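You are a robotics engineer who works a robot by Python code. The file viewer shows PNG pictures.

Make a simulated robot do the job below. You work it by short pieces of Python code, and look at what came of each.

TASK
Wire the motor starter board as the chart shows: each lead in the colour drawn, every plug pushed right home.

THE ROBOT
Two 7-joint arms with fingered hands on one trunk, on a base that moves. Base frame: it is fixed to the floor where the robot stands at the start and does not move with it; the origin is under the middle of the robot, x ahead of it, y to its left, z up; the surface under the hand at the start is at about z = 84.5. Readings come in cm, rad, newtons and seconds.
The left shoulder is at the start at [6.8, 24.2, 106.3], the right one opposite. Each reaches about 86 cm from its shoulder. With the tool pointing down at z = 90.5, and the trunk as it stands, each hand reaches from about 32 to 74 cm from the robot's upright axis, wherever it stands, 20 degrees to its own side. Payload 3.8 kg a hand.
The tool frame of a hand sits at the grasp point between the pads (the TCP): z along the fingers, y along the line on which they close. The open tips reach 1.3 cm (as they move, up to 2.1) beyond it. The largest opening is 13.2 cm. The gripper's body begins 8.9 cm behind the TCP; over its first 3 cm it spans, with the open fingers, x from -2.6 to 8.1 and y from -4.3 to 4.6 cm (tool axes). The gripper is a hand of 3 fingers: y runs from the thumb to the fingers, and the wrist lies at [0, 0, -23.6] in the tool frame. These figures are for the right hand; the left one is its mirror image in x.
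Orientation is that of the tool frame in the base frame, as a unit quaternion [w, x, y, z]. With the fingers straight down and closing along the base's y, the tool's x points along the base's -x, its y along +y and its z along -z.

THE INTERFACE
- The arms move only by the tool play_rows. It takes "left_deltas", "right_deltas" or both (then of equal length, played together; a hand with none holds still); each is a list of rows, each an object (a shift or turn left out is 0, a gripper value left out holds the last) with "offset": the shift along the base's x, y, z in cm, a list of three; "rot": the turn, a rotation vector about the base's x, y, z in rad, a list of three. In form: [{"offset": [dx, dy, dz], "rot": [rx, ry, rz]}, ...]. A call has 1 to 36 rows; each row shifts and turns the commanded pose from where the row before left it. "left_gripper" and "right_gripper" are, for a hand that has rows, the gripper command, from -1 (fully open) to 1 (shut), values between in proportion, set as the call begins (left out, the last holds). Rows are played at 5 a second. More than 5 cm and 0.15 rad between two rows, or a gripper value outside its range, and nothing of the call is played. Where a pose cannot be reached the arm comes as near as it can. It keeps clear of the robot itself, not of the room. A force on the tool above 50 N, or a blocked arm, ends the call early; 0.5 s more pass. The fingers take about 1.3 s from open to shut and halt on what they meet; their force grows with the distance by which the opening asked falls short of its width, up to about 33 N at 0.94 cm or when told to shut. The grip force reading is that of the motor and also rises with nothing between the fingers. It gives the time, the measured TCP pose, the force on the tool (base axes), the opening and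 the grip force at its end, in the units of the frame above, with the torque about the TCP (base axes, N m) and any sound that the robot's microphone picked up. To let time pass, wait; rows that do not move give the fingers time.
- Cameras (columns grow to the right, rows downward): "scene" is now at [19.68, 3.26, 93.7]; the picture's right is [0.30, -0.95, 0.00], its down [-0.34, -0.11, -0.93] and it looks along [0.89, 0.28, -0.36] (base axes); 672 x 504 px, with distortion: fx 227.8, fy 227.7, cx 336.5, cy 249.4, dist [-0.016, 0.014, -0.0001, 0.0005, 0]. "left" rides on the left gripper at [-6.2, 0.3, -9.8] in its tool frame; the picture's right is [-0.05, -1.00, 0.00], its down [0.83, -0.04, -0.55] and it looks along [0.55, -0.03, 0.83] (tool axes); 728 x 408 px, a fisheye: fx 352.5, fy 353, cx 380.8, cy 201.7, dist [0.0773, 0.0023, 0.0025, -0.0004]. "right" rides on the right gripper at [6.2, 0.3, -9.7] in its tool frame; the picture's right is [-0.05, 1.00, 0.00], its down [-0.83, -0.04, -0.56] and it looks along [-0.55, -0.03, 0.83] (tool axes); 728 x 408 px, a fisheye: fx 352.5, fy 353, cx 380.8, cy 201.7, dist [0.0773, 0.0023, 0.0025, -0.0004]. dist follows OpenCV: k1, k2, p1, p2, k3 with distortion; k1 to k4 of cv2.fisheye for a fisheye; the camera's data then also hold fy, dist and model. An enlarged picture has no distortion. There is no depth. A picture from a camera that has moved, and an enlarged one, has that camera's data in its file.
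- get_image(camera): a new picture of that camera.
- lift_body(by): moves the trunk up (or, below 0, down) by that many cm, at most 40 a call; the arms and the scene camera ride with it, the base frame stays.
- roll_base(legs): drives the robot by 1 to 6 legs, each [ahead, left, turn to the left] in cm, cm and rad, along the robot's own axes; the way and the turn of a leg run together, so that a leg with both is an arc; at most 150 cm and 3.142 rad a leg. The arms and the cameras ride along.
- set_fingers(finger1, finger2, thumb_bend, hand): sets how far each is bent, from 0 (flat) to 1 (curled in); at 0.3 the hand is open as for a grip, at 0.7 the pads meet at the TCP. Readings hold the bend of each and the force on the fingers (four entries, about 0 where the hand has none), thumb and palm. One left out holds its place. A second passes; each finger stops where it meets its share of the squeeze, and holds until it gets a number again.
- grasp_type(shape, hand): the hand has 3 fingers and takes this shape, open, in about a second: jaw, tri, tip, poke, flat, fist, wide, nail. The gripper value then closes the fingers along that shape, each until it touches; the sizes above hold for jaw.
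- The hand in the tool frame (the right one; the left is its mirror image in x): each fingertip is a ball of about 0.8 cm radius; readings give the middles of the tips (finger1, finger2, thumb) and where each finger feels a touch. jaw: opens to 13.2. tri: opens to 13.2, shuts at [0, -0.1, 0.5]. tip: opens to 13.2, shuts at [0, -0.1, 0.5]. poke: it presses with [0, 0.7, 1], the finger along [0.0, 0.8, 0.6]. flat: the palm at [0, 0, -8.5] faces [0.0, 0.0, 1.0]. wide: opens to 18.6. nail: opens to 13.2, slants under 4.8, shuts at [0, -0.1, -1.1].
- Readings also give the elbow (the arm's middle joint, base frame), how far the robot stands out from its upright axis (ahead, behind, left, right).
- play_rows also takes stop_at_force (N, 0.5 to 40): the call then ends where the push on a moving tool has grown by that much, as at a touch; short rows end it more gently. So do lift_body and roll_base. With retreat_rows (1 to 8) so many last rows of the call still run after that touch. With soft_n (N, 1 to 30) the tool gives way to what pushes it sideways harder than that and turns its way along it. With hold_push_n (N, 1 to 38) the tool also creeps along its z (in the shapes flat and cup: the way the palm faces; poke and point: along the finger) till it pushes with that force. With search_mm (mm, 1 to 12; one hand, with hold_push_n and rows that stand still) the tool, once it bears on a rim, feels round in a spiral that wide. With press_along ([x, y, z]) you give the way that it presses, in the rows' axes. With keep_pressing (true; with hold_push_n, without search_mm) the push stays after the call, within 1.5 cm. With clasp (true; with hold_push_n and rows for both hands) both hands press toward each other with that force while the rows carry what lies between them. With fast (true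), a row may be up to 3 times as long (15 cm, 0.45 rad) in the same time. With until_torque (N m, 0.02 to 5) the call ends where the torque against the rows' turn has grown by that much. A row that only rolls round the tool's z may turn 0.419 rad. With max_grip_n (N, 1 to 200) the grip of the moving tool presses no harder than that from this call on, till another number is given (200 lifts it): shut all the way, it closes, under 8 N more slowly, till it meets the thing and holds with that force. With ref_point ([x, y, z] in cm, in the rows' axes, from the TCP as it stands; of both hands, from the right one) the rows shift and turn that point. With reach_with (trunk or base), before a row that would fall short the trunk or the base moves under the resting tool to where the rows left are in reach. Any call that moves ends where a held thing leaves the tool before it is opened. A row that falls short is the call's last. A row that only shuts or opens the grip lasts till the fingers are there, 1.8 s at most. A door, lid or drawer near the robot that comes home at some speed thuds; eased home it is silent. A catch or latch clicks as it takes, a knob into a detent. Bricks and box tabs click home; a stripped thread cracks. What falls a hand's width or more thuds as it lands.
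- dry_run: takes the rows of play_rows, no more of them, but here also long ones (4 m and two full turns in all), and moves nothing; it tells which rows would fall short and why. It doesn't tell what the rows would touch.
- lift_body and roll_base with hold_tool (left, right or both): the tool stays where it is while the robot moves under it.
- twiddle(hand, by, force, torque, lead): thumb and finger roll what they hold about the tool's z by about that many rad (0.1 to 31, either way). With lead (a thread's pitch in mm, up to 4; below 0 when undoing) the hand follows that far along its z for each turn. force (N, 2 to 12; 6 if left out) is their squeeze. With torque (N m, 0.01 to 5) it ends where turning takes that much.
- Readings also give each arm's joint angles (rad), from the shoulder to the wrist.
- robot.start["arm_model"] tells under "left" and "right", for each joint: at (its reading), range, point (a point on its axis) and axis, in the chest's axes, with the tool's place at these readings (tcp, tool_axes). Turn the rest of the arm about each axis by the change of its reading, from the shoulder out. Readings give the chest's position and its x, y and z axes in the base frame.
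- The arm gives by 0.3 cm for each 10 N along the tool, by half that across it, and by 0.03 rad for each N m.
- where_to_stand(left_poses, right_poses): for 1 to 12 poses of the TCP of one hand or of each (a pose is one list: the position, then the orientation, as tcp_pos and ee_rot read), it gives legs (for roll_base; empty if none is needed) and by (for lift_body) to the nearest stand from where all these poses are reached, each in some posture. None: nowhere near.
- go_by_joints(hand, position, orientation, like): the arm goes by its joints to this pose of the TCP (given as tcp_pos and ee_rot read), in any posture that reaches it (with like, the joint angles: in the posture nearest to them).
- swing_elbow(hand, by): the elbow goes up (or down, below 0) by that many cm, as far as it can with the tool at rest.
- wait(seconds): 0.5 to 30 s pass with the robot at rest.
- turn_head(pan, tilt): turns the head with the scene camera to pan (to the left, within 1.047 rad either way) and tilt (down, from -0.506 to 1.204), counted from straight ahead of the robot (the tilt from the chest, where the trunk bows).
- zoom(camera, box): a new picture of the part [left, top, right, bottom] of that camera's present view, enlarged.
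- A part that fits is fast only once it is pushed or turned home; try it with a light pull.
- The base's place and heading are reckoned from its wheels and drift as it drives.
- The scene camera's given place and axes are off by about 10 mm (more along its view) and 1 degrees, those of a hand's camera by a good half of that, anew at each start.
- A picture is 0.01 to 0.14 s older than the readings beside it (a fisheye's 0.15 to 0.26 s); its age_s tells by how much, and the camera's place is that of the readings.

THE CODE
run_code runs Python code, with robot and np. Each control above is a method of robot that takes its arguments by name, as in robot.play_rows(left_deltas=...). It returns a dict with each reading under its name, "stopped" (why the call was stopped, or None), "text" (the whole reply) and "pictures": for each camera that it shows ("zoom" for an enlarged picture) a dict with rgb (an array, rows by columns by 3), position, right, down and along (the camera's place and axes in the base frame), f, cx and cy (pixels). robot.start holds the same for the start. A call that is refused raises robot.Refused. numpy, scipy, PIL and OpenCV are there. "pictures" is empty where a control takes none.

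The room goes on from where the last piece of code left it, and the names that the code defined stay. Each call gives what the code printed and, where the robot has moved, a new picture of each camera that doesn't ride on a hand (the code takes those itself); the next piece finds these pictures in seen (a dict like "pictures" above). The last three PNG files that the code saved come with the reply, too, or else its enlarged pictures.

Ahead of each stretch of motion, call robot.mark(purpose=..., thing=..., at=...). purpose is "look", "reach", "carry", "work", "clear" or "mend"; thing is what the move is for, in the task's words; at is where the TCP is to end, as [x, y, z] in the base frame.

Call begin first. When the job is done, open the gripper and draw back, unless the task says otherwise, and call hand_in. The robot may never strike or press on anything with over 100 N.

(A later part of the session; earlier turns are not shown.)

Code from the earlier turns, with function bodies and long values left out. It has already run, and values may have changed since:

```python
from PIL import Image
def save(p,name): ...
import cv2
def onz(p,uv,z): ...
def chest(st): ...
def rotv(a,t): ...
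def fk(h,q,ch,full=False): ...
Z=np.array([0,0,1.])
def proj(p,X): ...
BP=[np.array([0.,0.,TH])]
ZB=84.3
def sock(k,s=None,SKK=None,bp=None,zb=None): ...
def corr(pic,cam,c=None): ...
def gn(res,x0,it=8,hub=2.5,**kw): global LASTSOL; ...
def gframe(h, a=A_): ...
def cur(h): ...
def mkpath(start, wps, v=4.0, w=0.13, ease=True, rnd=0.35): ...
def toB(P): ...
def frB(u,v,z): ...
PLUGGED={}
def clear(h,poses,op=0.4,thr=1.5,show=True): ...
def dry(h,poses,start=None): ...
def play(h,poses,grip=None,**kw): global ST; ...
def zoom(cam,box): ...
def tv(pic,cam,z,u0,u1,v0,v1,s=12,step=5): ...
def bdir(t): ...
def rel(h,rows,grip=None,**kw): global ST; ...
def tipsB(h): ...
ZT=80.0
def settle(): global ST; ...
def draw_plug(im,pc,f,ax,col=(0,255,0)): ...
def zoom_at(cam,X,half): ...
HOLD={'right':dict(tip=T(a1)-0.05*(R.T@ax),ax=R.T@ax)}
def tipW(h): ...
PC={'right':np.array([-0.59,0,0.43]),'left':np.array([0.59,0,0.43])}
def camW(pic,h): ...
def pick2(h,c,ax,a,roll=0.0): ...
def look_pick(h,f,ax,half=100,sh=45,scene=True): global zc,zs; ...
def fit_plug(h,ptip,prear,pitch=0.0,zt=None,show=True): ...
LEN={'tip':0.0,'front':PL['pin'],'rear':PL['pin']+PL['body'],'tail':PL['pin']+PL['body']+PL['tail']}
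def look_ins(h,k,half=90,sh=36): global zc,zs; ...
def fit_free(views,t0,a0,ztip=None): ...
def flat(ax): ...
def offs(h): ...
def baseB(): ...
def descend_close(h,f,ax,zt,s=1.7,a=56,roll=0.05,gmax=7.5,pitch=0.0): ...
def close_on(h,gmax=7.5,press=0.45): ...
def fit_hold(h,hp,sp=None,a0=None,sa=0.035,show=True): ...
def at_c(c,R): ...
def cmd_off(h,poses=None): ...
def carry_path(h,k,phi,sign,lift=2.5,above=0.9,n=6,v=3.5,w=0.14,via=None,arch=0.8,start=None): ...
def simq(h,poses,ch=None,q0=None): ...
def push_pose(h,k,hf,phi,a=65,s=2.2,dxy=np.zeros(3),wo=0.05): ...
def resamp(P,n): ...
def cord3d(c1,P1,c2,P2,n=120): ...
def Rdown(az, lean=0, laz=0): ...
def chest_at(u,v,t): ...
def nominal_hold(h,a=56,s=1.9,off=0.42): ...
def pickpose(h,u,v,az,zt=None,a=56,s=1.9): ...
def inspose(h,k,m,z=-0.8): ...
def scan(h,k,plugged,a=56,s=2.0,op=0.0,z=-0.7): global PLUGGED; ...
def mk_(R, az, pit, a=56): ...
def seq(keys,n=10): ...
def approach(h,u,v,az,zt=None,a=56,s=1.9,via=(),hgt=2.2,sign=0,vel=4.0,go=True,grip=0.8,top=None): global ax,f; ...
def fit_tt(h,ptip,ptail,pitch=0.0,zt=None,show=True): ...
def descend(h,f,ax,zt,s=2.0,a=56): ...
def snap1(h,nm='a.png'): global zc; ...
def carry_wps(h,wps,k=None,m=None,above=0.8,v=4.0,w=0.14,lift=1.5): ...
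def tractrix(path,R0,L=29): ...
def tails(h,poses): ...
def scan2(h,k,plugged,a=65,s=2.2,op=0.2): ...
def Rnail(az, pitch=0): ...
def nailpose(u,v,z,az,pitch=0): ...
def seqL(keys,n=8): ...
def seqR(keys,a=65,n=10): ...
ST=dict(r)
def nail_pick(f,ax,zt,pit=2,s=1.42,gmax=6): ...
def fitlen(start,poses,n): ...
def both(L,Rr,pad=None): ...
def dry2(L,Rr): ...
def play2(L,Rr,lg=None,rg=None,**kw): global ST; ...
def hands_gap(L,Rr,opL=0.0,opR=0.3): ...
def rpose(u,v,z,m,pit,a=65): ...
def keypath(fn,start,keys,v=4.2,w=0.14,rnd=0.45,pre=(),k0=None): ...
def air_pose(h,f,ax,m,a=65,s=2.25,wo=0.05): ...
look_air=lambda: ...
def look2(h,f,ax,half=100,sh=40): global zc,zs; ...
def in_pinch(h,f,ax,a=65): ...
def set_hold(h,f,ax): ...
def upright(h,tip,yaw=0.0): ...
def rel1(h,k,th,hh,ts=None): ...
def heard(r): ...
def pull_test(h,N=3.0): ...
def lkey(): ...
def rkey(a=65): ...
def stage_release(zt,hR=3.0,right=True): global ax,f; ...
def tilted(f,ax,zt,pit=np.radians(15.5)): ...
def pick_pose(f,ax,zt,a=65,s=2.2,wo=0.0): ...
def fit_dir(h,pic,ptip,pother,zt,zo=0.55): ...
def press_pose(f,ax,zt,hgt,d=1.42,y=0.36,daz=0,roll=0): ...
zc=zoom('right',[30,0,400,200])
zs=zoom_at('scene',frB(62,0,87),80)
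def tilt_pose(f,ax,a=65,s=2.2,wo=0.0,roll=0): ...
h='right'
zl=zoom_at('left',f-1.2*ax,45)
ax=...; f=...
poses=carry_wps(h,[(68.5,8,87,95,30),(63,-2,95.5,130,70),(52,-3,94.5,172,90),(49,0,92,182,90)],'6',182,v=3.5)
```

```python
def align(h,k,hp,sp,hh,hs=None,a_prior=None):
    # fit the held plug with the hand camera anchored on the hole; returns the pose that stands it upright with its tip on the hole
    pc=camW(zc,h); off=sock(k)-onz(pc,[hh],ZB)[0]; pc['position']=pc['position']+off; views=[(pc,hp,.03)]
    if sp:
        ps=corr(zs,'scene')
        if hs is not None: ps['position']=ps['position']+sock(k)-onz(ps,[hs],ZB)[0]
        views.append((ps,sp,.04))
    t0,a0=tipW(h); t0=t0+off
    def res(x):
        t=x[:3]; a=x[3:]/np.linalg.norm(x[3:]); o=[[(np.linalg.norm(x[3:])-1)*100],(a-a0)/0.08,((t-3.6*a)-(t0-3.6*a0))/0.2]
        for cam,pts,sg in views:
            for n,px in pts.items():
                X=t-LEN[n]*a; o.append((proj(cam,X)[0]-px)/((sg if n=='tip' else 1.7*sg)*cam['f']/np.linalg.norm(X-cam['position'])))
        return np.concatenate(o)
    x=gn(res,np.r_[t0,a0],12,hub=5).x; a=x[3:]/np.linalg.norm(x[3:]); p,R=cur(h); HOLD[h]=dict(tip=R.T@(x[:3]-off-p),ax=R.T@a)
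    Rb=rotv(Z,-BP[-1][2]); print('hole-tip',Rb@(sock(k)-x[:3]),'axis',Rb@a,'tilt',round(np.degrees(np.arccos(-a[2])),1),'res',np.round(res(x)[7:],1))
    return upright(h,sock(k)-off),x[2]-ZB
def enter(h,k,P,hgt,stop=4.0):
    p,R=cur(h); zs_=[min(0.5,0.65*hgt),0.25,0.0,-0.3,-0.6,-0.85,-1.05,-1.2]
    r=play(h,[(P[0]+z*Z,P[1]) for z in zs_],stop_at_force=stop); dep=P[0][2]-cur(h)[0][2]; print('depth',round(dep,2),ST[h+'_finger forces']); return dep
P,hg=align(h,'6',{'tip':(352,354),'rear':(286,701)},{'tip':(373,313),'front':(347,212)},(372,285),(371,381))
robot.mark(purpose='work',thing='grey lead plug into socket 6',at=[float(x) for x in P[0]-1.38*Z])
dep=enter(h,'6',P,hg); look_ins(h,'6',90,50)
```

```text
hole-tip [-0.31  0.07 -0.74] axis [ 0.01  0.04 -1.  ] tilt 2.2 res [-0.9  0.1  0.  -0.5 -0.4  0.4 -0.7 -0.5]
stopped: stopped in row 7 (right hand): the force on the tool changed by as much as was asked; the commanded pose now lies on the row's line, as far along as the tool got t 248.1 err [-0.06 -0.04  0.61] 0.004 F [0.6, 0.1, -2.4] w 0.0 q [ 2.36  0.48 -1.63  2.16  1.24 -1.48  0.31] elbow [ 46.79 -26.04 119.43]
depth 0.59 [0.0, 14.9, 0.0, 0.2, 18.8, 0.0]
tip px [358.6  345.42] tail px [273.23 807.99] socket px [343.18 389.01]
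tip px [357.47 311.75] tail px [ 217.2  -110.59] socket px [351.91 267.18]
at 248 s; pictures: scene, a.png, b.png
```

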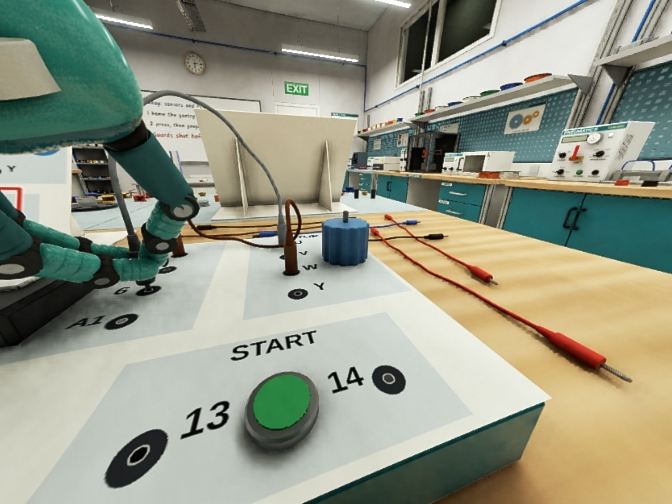

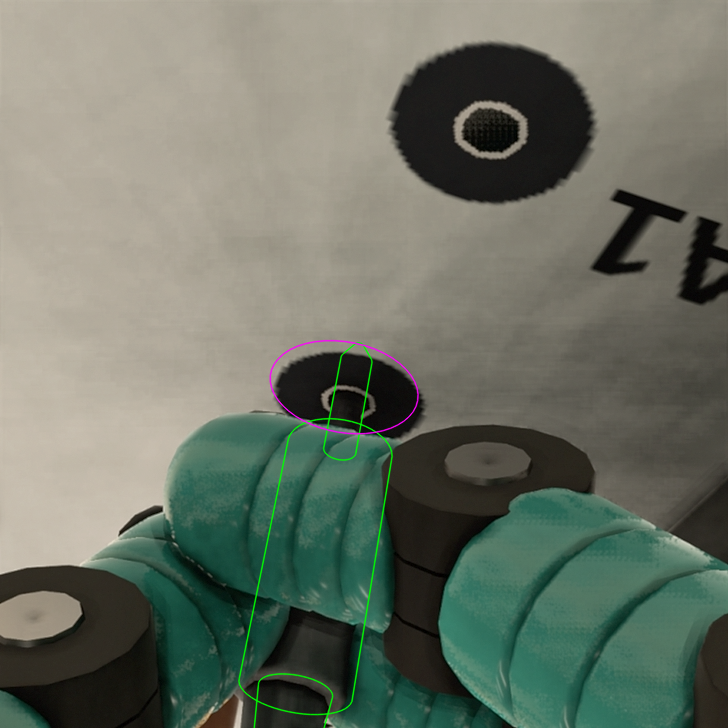

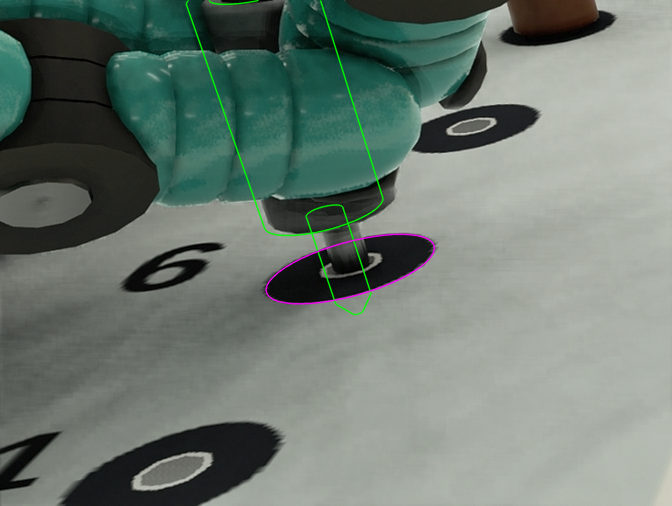

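```python
def push_home(h,k,dist=2.0,n=6):
    z0=cur(h)[0][2]; r=rel(h,[-dist/n*Z]*n,stop_at_force=20,max_grip_n=32); hd=heard(r); print(hd,'down',round(z0-cur(h)[0][2],2),ST[h+'_fingertips'],tipsB(h)[:,2]-ZB); return bool(hd)
print(tipsB(h)[:,2]-ZB)
ok=push_home(h,'6',2.0)
if ok: pull_test(h)
look_ins(h,'6',90,50)
```

```text
[2.56 3.15 3.04]
stopped: stopped in row 6 (right hand): the force on the tool changed by as much as was asked; the commanded pose now lies on the row's line, as far along as the tool got t 250.1 posB [48.16 -0.59 86.83] F [-0.8, -0.9, 3.7] w 0.0 ff 31.9 fF [0.1, 22.2, 0.1, 0.0, 32.3, 0.0]
['heard: snap'] down 0.95 [[1.19, -0.32, -0.02], [-1.23, 1.34, 0.57], [-0.07, -0.46, 0.27]] [1.8  2.23 2.23]
stopped: None t 251.0 posB [48.09 -0.46 86.91] F [0.4, -0.4, 1.1] w 0.0 ff 14.8 fF [0.1, 15.7, 0.0, 0.0, 21.7, 0.1]
stopped: stopped in row 3 (right hand): the force on the tool changed by as much as was asked; the commanded pose now lies on the row's line, as far along as the tool got t 252.1 posB [48.1  -0.43 87.02] F [0.2, -0.9, -1.2] w 0.0 ff 19.4 fF [0.1, 14.5, 0.1, 0.1, 21.1, 0.0]
[] rose 0.19
tip px [362.33 353.68] tail px [277.04 815.86] socket px [330.99 456.82]
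tip px [355.85 313.58] tail px [221.53 -97.61] socket px [338.63 213.11]
at 252 s; pictures: scene, a.png, b.png
```

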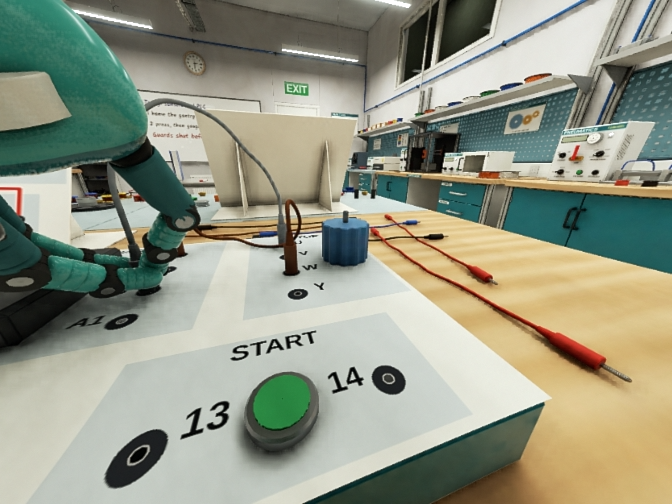

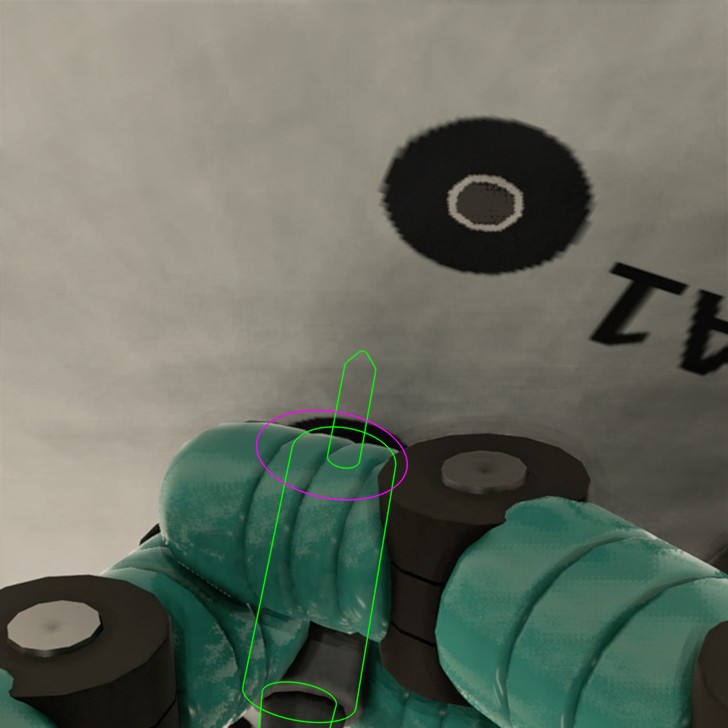

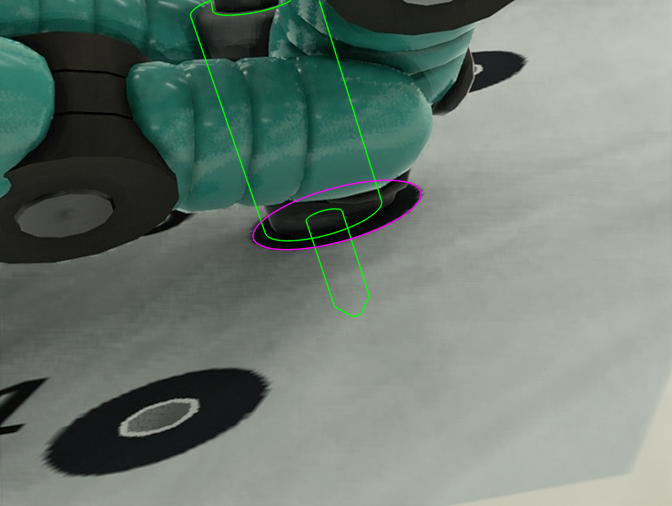

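```python
PLUGGED['6']='grey'
def release_rows(h,k,back=2.4,up=2.0,turn=0):
    p,R=cur(h); q=R.T@(sock(k)+(p+R@PC[h]-sock(k))[2]*Z-p); p_,n_,w_=gframe(h,np.radians(62)); ey=flat(R[:,1]); ew=rotv(Z,np.radians(turn))@flat(R@w_); sh=np.clip(q[1],0,1.0)*ey+np.clip(q[0]+0.45,0,0.6)*flat(R[:,0])
    print('plug in tool',q); return [(p+0.5*sh,R),(p+sh+0.3*ew+0.15*Z,R),(p+sh+0.55*back*ew+0.4*up*Z,R),(p+sh+back*ew+up*1.3*Z,R)]
pre=release_rows(h,'6'); print(rkey(60))
Rr=keypath(lambda *k: rpose(*k,a=60),None,[(45.5,0,96,178,88),(48,-4,104,160,75),(64,-13,103,115,45),(73,-13.5,92,90,22),(73.5,-13,86.5,88,20)],pre=pre,v=4.5)
print(len(Rr)); clear(h,Rr,0.3); hands_gap([cur('left')]*len(Rr),Rr); t_=dry(h,Rr); print(t_.split('\n')[0])
if t_.startswith('every'):
    robot.mark(purpose='clear',thing='grey lead plug in 6',at=[float(x) for x in Rr[7][0]])
    play(h,Rr[:8],grip=0.78) if False else play(h,Rr,grip=0.78); settle()
    R_=robot.get_image(camera='right')['pictures']['right']; Image.fromarray(np.array(tv(R_,'right',ZT+0.55,62,86,-30,4,26,2))).save('a.png')
    zs=zoom_at('scene',frB(53,-5,90),130); save(zs,'b.png')
```

```text
plug in tool [-0.83  0.17  0.53]
[ 48.8   -0.24  86.95 171.47  92.  ]
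22
clear {'board': (0.49, 'f1', 0), 'contactor': (1.2, 'f1', 1), 'plug6': (0.24, 'f2', 0)}
hands gap (19.0, 'wrist', 'wrist', 9)
every row is in reach
stopped: None t 257.8 err [ 0.05 -0.16 -0.2 ] 0.006 F [0.5, 0.2, -0.6] w 1.5 q [ 1.83  0.86 -1.26  1.04  2.17 -1.17 -0.08] elbow [ 46.18 -42.13 106.39]
at 258 s; pictures: scene, a.png, b.png
```

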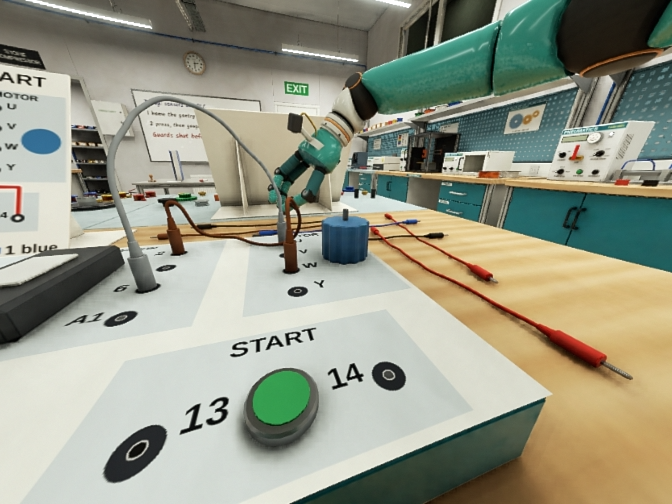

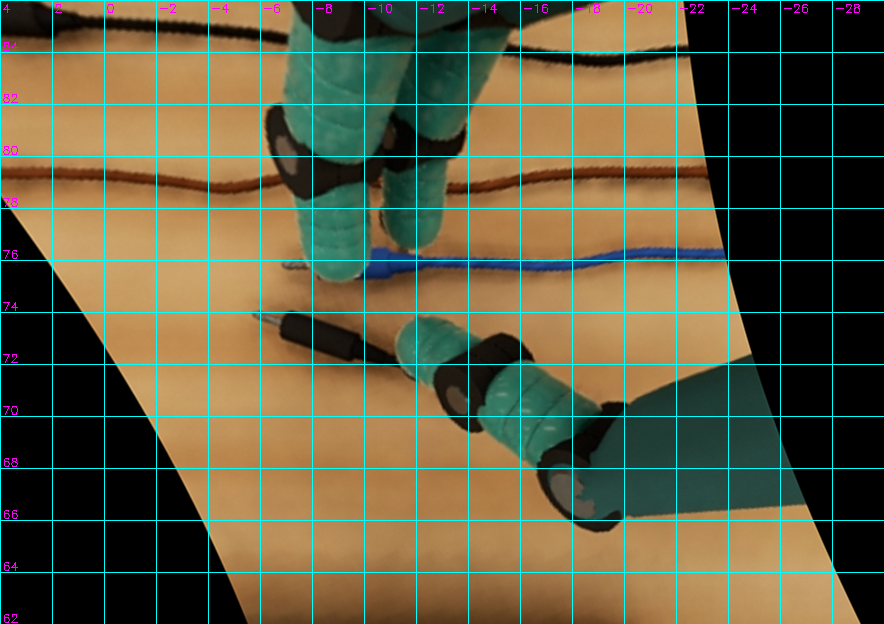

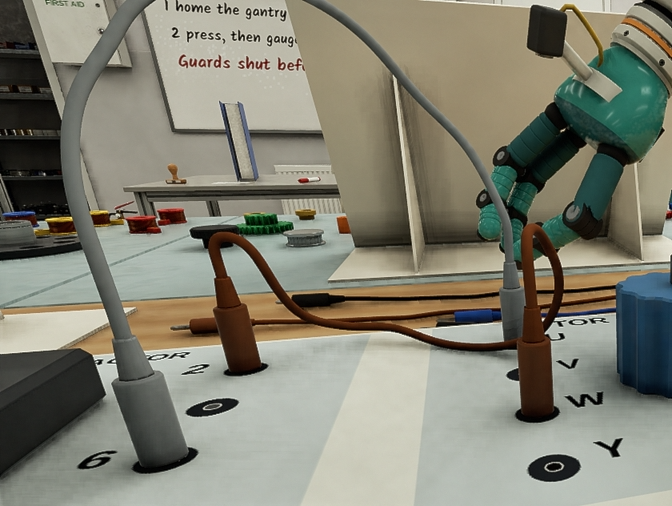

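```python
axb=bdir(np.radians(70)); cb=frB(73.05,-8.4,ZT+1.0); e=bdir(np.radians(160))
Pk=pick2(h,cb+0.25*e,axb,np.radians(54),np.radians(7)); p,R=cur(h)
print(toB(Pk[0]+np.array(ST['right_fingertips'])@Pk[1].T))
poses=mkpath((p,R),[(Pk[0]+2.5*Z,Pk[1]),(Pk[0]+0.7*Z,Pk[1])],v=2.2); clear(h,poses+[(Pk[0]+3.4*e,Pk[1])],0.3)
robot.mark(purpose='mend',thing='black lead plug, away from the blue one',at=[float(x) for x in Pk[0]+3.4*e])
play(h,poses); r=rel(h,[-0.3*Z]*4,stop_at_force=3.0); print(tipsB(h),r.get('right_touch')); snap1(h,'b.png')
if tipsB(h)[1,2]-ZT<1.3:
    r=rel(h,[0.7*e+0.12*Z,1.0*e,1.0*e,0.8*e]); snap1(h)
```

```text
[[73.9  -7.22 82.78]
 [74.46 -8.69 80.99]
 [71.21 -7.92 80.95]]
clear {'table': (0.24, 'f2', 6)}
stopped: None t 259.9 err [-0.11  0.1   0.03] 0.006 F [0.4, 0.3, 0.5] w 1.5 q [ 1.64  0.9  -1.24  1.3   2.2  -0.7   0.21] elbow [ 44.31 -44.89 101.82]
stopped: stopped in row 4 (right hand): the force on the tool changed by as much as was asked; the commanded pose now lies on the row's line, as far along as the tool got t 261.4 posB [72.4  -8.36 81.77] F [0.3, -0.6, 1.8] w 1.36 ff 0.0 fF [0.0, 0.0, 0.0, 0.0, 1.5, 0.1]
[[73.7  -7.29 82.84]
 [74.26 -8.76 81.05]
 [71.   -8.   81.03]] [None, None, [-0.54, -1.77, 1.44]]
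stopped: None t 262.8 posB [69.22 -7.   82.08] F [-0.3, 0.3, -0.5] w 1.45 ff 0.1 fF [0.1, 0.1, 0.0, 0.0, 0.1, 0.0]
at 263 s; pictures: scene, b.png, a.png
```

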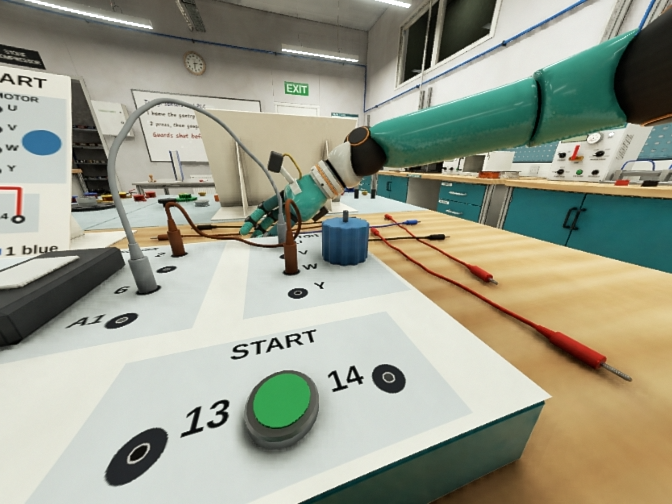

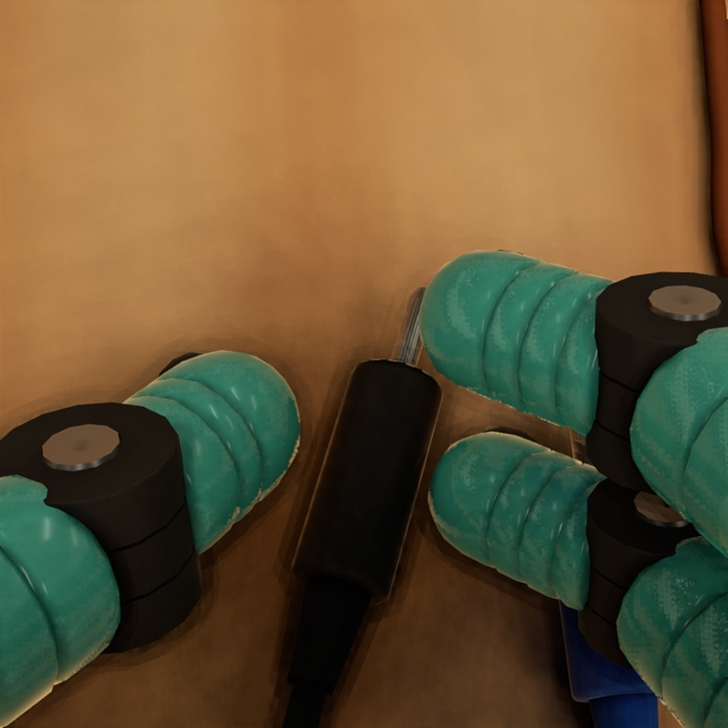

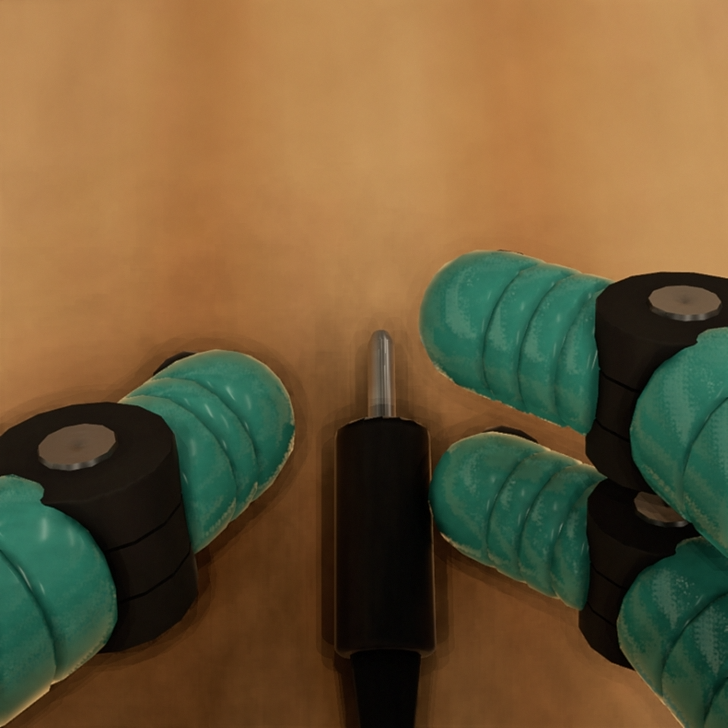

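```python
settle(); snap1(h); f,ax=fit_plug(h,(381,331),(386,645)); c=toB(f-1.42*ax)[0]; az=np.degrees(np.arctan2(ax[1],ax[0])-BP[-1][2])
p,R=cur('right'); pre=[(p+0.8*Z-0.2*e,R),(p+3*Z-0.4*e,R)]
Rr=keypath(rpose,None,[(68,-14,92,90,35),(60,-22,101,120,65),(49,-17,102,145,85),(46.5,-8.5,98,150,90)],pre=pre,v=4.5)
L=keypath(nailpose,None,[(67,8,98,az,0),(c[0],c[1]+1,90,az,0),(c[0],c[1],83.6,az,0)],pre=[cur('left')]*4,v=3.6)
print(len(L),len(Rr)); L,Rr=both(L,Rr); clear('left',L,0.7,thr=2); clear('right',Rr,0.5); hands_gap(L,Rr); dry2(L+[nailpose(c[0],c[1],80.1,az,0)],Rr+[Rr[-1]])
ch=chest(ST); qL=simq('left',L)[0]; qR=simq('right',Rr)[0]
L2=keypath(nailpose,nailpose(c[0],c[1],83,az,0),[(69,-10,95,75,12),(68,-14,112,40,35),(64,-17,127,10,52),(56.5,-12.6,129,0,58)]); print(simq('left',L2,ch,qL)); hands_gap(L2,[Rr[-1]]*len(L2))
def arm_pts(h,q): P=fk(h,q,chest(ST),True)[2]; return np.array([P[3]+(P[5]-P[3])*t for t in np.linspace(0,1,6)]+[P[1]+(P[3]-P[1])*t for t in np.linspace(0,1,4)])
q2=simq('left',L2,ch,qL)[0]
for q in (qL,q2): print(np.linalg.norm(arm_pts('left',q)[:,None]-arm_pts('right',qR)[None],axis=2).min(),np.round(toB(arm_pts('left',q)[[0,5]])).tolist(),np.round(toB(arm_pts('right',qR)[[0,5]])).tolist())
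```

```text
len 4.09 (4.16) front [70.01 -6.33 80.55] az 86.9
17 19
clear {'table': (1.8, 'f1', 18)}
clear {'table': (1.37, 'thumb', 0), 'board': (1.48, 'thumb', 0)}
hands gap (13.1, 'wrist', 'palm', 13)
every row is in reach
(array([ 2.93,  0.67, -1.44,  1.57, -1.68,  1.65, -0.07]), np.float64(0.03), np.float64(0.04))
hands gap (11.1, 'wrist', 'wrist', 15)
21.321879625044932 [[49.0, 14.0, 109.0], [70.0, -8.0, 107.0]] [[44.0, -32.0, 125.0], [37.0, -3.0, 120.0]]
19.600114783837387 [[36.0, 17.0, 136.0], [37.0, -13.0, 141.0]] [[44.0, -32.0, 125.0], [37.0, -3.0, 120.0]]
at 264 s; pictures: scene, a.png
```

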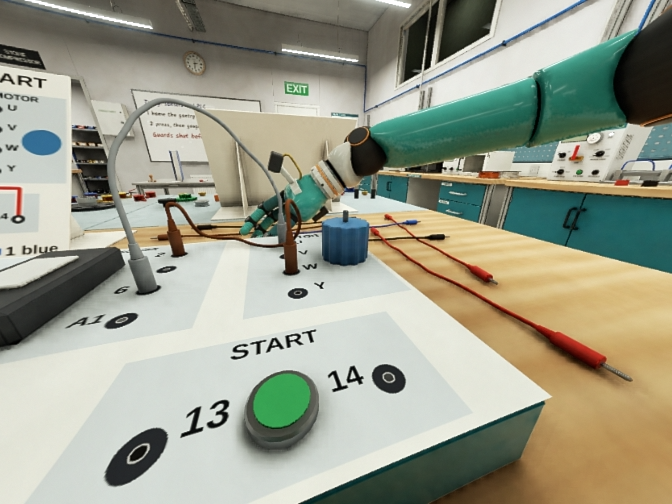

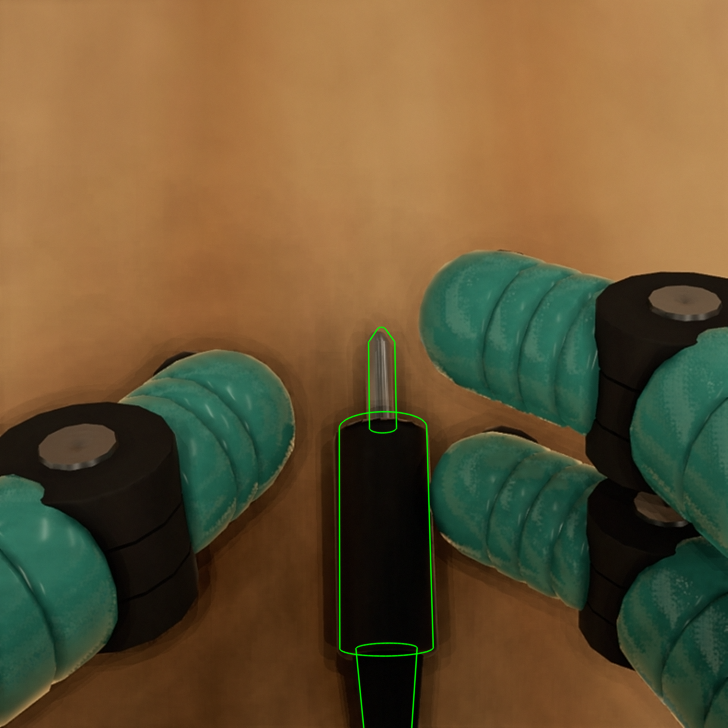

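```python
robot.mark(purpose='reach',thing='black lead',at=[float(x) for x in nailpose(c[0],c[1],80.4,az,0)[0]])
play2(L,Rr,rg=0.72); settle(); look_pick('left',f,ax,110,scene=False)
L_=robot.get_image(camera='left')['pictures']['left']; Image.fromarray(cv2.resize(L_['rgb'],None,fx=1.6,fy=1.6,interpolation=cv2.INTER_CUBIC)).save('b.png')
```

```text
stopped: None t 268.2
  left err [ 0.23  0.1  -0.28] w 1.88 fF [0.0, 0.0, 0.1, 0.0, 0.1, 0.1] q [ 2.05  0.41 -1.48  0.84 -1.43  1.46  0.83]
  right err [-0.01 -0.01 -0.15] w 1.85 fF [0.0, 0.0, 0.0, 0.1, 0.0, 0.1] q [ 2.47  0.72 -1.42  2.17  1.72 -1.68  0.36]
hand px tip,rear,tail [384.01 215.3  379.41 503.11 378.33 570.77]
at 269 s; pictures: scene, a.png, b.png
```

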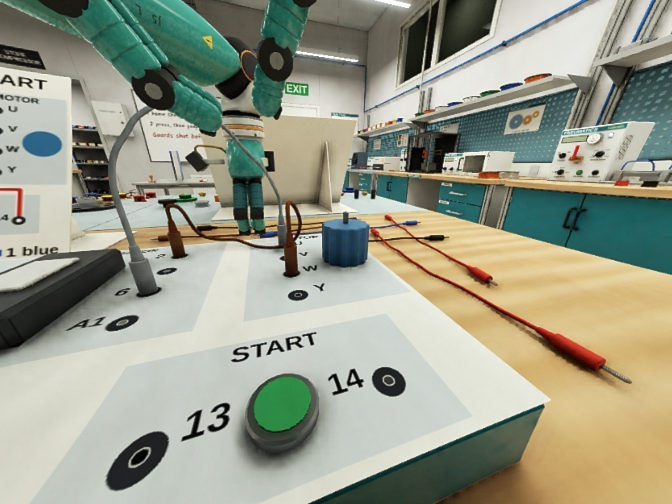

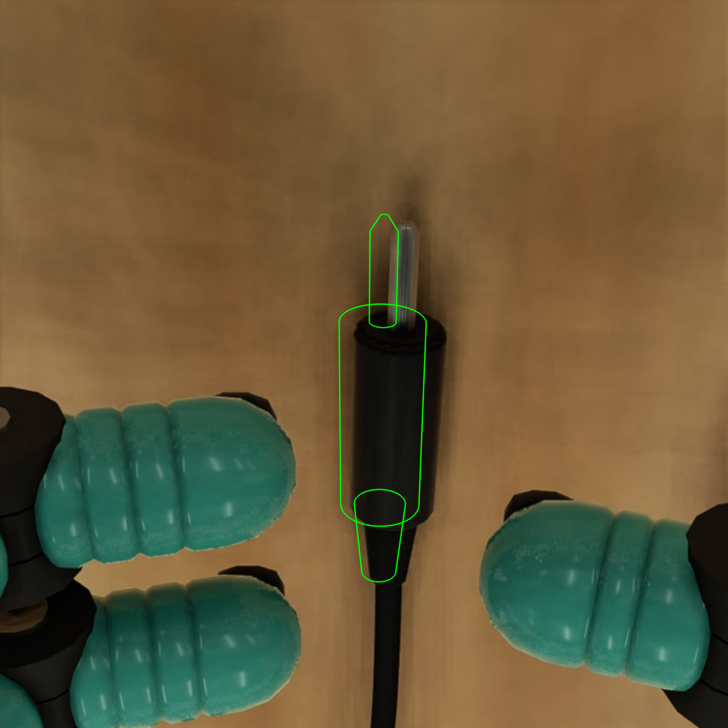

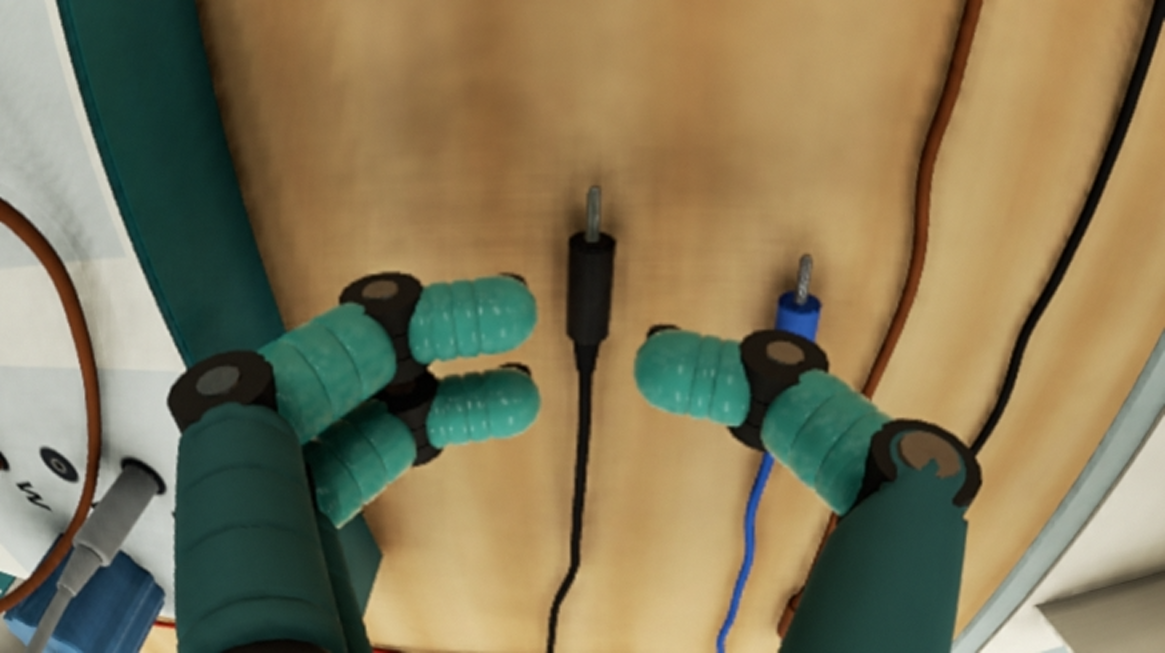

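```python
def nail_pick(f,ax,zt,pit=0,s=1.42,gmax=6,flip=False):
    h='left'; c=toB(f-s*ax)[0]; az=np.degrees(np.arctan2(ax[1],ax[0])-BP[-1][2])+(180 if flip else 0); P=nailpose(c[0],c[1],zt+0.55,az,pit); p,R=cur(h)
    poses=mkpath((p,R),[(P[0]+1.4*Z,P[1]),(P[0]+0.15*Z,P[1])],v=1.0,ease=False); clear(h,poses,0.7); t_=dry(h,poses+[(P[0]-0.5*Z,P[1])]); print(t_.split('\n')[0][:200])
    if not t_.startswith('every'): return None
    play(h,poses)
    for i in range(3):
        r=rel(h,[np.zeros(3)]*3,hold_push_n=3); print(tipsB(h)[:,2]-zt,r.get(h+'_touch'))
        if sum(r[h+'_finger forces'])>1.8: break
    if tipsB(h)[:,2].min()-zt>1.2: print('too high'); return None
    r=rel(h,[np.zeros(3)],grip=1.0,max_grip_n=gmax,hold_push_n=3); settle(); print(tipsB(h)[:,2]-zt,ST[h+'_fingertips'],ST[h+'_finger forces']); snap1(h)
    return P
f,ax=fit_tt('left',(406,220),(386,575)); P=nail_pick(f,ax,ZT)
```

```text
len 5.39 (5.36) front [70.23 -6.4  80.55] az 85.3
clear {'table': (-1.1, 'f1', 2)}
every row is in reach
stopped: None t 269.7 err [-0.07 -0.07  0.07] 0.007 F [0.5, -0.1, 0.3] w 1.88 q [ 2.01  0.39 -1.5   0.84 -1.45  1.42  0.82] elbow [ 49.73  12.58 107.89]
stopped: None t 270.6 posB [70.08 -7.88 79.9 ] F [-0.1, -0.6, 0.9] w 1.88 ff 0.0 fF [0.0, 0.0, 0.1, 0.1, 0.0, 0.0]
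[0.96 0.96 1.  ] None
stopped: None t 271.4 posB [70.1  -7.87 79.69] F [-0.7, 0.2, 3.5] w 1.91 ff 0.1 fF [1.7, 1.3, 0.0, 0.1, 0.9, 0.1]
[0.74 0.75 0.8 ] [[-1.12, 1.66, -0.3], [1.15, 1.66, -0.37], [0.0, -1.92, -0.31]]
stopped: None t 272.1 posB [70.1  -7.88 79.7 ] F [-0.6, 0.8, 5.5] w 1.03 ff 2.7 fF [2.4, 2.5, 0.0, 0.0, 3.9, 0.0]
[0.81 0.83 0.87] [[-1.14, 1.24, -1.2], [1.19, 1.25, -1.22], [0.06, -1.32, -1.26]] [2.9, 2.8, 0.1, 0.0, 3.1, 0.0]
at 273 s; pictures: scene, a.png
```

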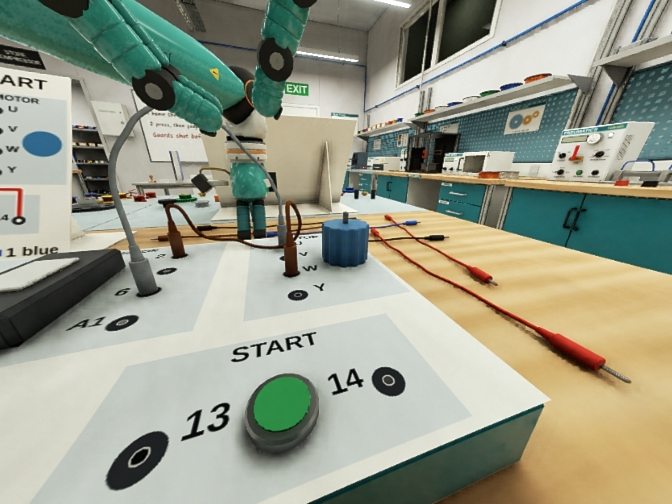

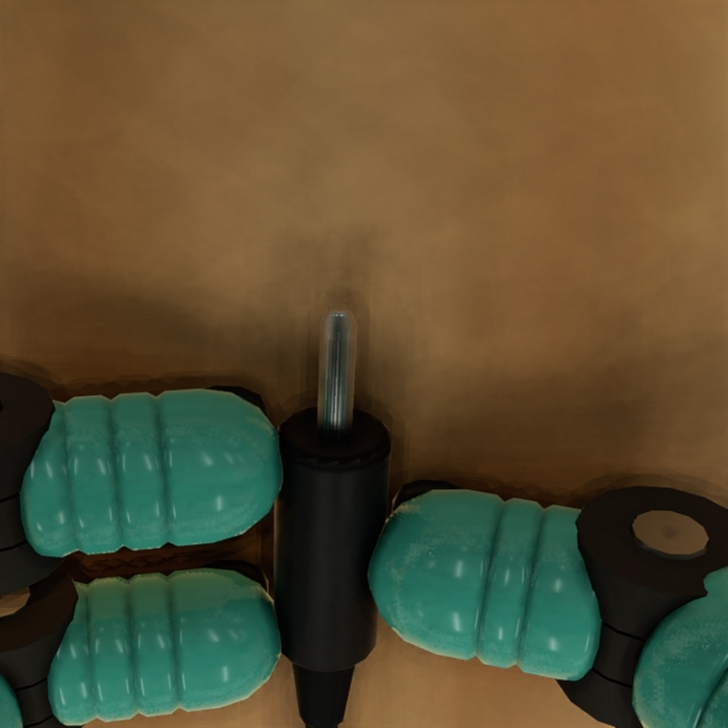

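```python
p,R=cur('left'); pre=[(p+0.8*Z,R),(p+1.6*Z,R),(p+2.8*Z,R)]
L=keypath(nailpose,None,[(70,-3,91,78,10),(69,-3,103,55,25),(68.5,-9,116,35,40)],v=3.0,pre=pre); hands_gap(L,[cur('right')]*len(L)); t_=dry('left',L); print(t_.split('\n')[0])
robot.mark(purpose='carry',thing='black lead to socket V',at=[float(x) for x in nailpose(56.5,-12.6,129,0,58)[0]])
if t_.startswith('every'):
    play('left',L); settle(); print(ST['left_finger forces']); zs=zoom('scene',[220,130,520,330]); save(zs,'a.png')
    R_=robot.get_image(camera='right')['pictures']['right']; Image.fromarray(cv2.resize(R_['rgb'],None,fx=1.6,fy=1.6,interpolation=cv2.INTER_CUBIC)).save('b.png')
```

```text
hands gap (15.9, 'wrist', 'wrist', 13)
every row is in reach
stopped: None t 276.5 err [-0.05 -0.21  0.08] 0.009 F [0.1, 0.5, -0.2] w 0.85 q [ 2.64  0.36 -1.55  0.92 -1.66  1.83  0.04] elbow [ 42.49   7.45 127.2 ]
[2.0, 2.0, 0.0, 0.0, 4.4, 0.0]
at 277 s; pictures: scene, a.png, b.png
```

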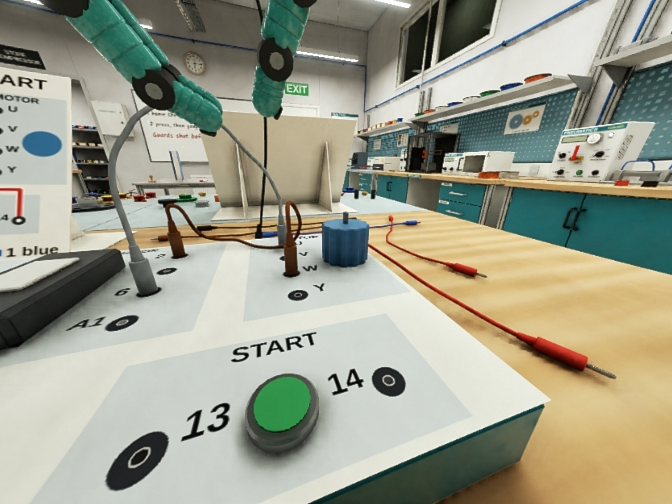

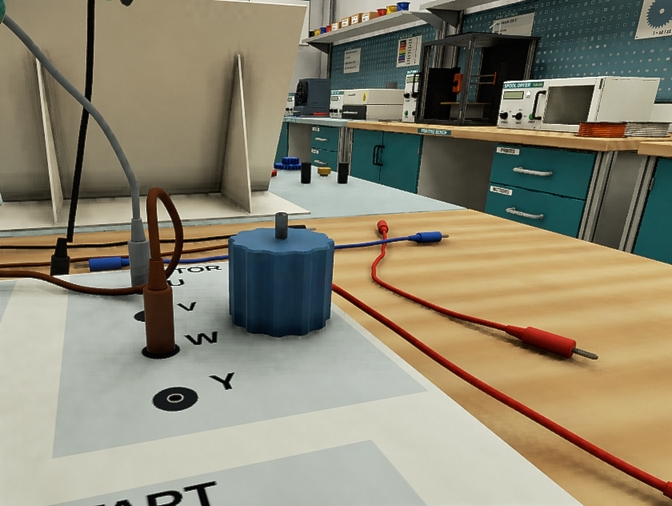

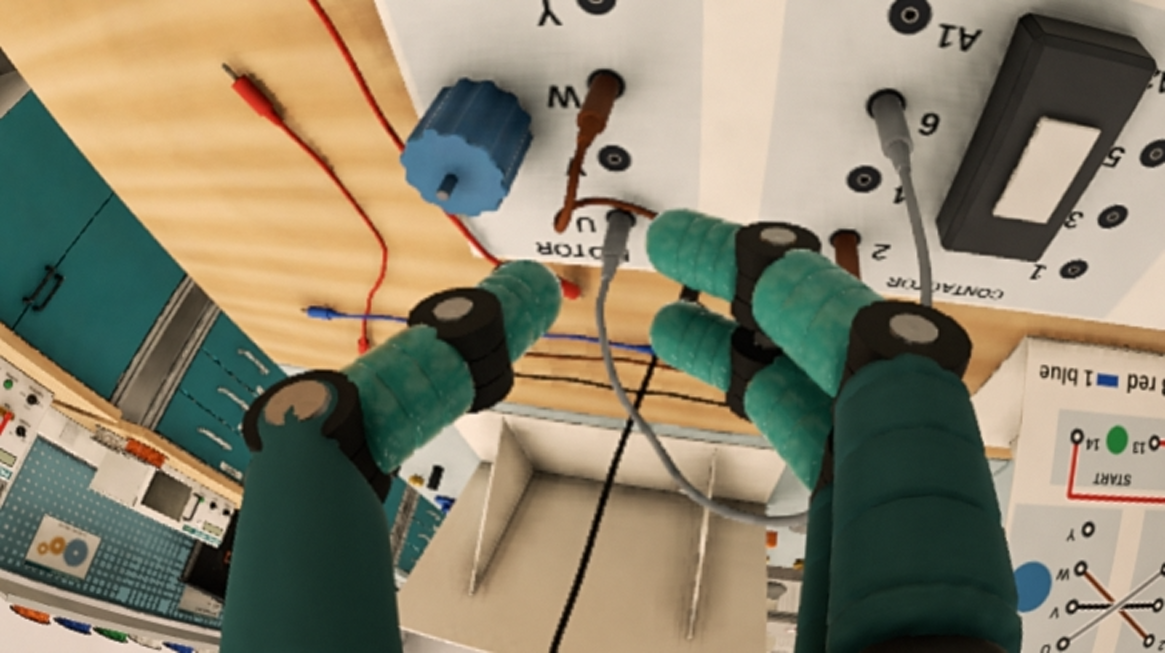

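```python
L=keypath(nailpose,cur('left'),[(68,-12,125,20,50),(62,-17.5,129,5,57),(56.3,-13.3,129,0,58)],v=2.2); L=L[:-1]+fitlen(L[-2],[L[-1]],2); hands_gap(L,[cur('right')]*len(L)); t_=dry('left',L); print(len(L),t_.split('\n')[0])
if t_.startswith('every'):
    play('left',L); ST=dict(robot.wait(seconds=1.5)); 
    f=frB(53,-12.6,93.4); ax=-Z; look2('right',f,ax,130,70)
```

```text
hands gap (11.4, 'wrist', 'wrist', 13)
14 every row is in reach
stopped: None t 282.9 err [ 0.16  0.25 -0.11] 0.007 F [-0.1, 0.7, -0.4] w 0.73 q [ 2.85  0.65 -1.34  1.57 -1.75  1.72 -0.07] elbow [ 38.42  15.26 134.68]
at 285 s; pictures: scene, a.png, b.png
```

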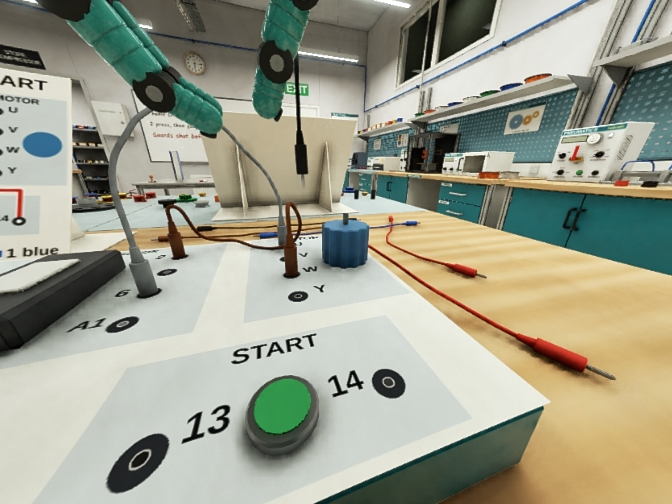

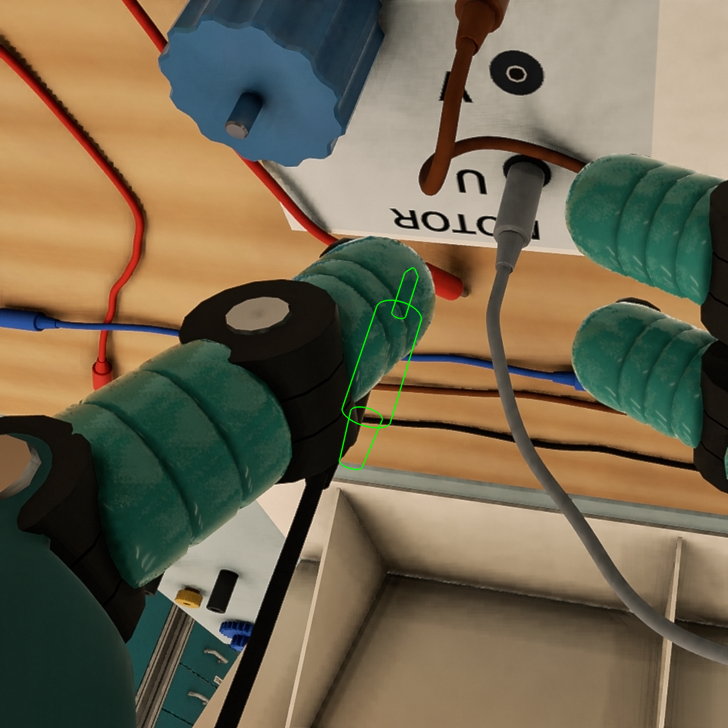

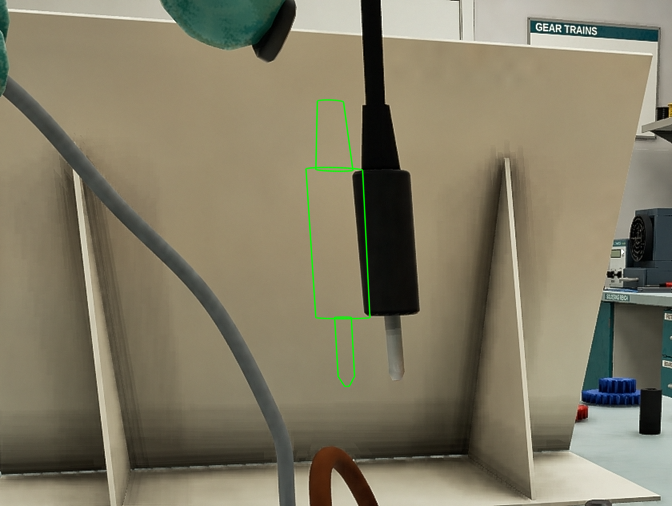

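```python
h='right'
f,ax=fit_free([(camW(zc,h),{'tail':(332,452)},.2),(corr(zs,'scene'),{'tip':(397,380),'front':(392,315),'rear':(381,171),'tail':(376,105)},.03)],f+1.38*ax,-Z)
Pa=air_pose(h,f,-Z,148); e=bdir(np.radians(148))
poses=mkpath(cur(h),[(Pa[0]+3.5*e+0.3*Z,Pa[1]),(Pa[0]+0.8*e,Pa[1])],v=2.0); clear(h,poses,0.55); print(dry(h,poses+[(Pa[0]-9.5*Z+2*bdir(1.57),Pa[1])]).split('\n')[0])
robot.mark(purpose='reach',thing='black lead plug for V',at=[float(x) for x in Pa[0]])
play(h,poses); settle(); look2(h,f,ax,100,50)
```

```text
tip [ 53.63 -13.79  92.05] az -24.8 pitch 82.1 res [ 0.  -2.3  0.5  0.   0.  -0.  -0.1 -0.1  0.6 -0.2 -0.3]
clear {}
every row is in reach
stopped: None t 287.1 err [ 0.08 -0.04 -0.3 ] 0.009 F [-0.1, 0.0, 0.3] w 1.85 q [ 2.35  0.87 -1.5   2.12  1.58 -1.65  0.18] elbow [ 44.47 -38.16 122.29]
at 288 s; pictures: scene, a.png, b.png
```

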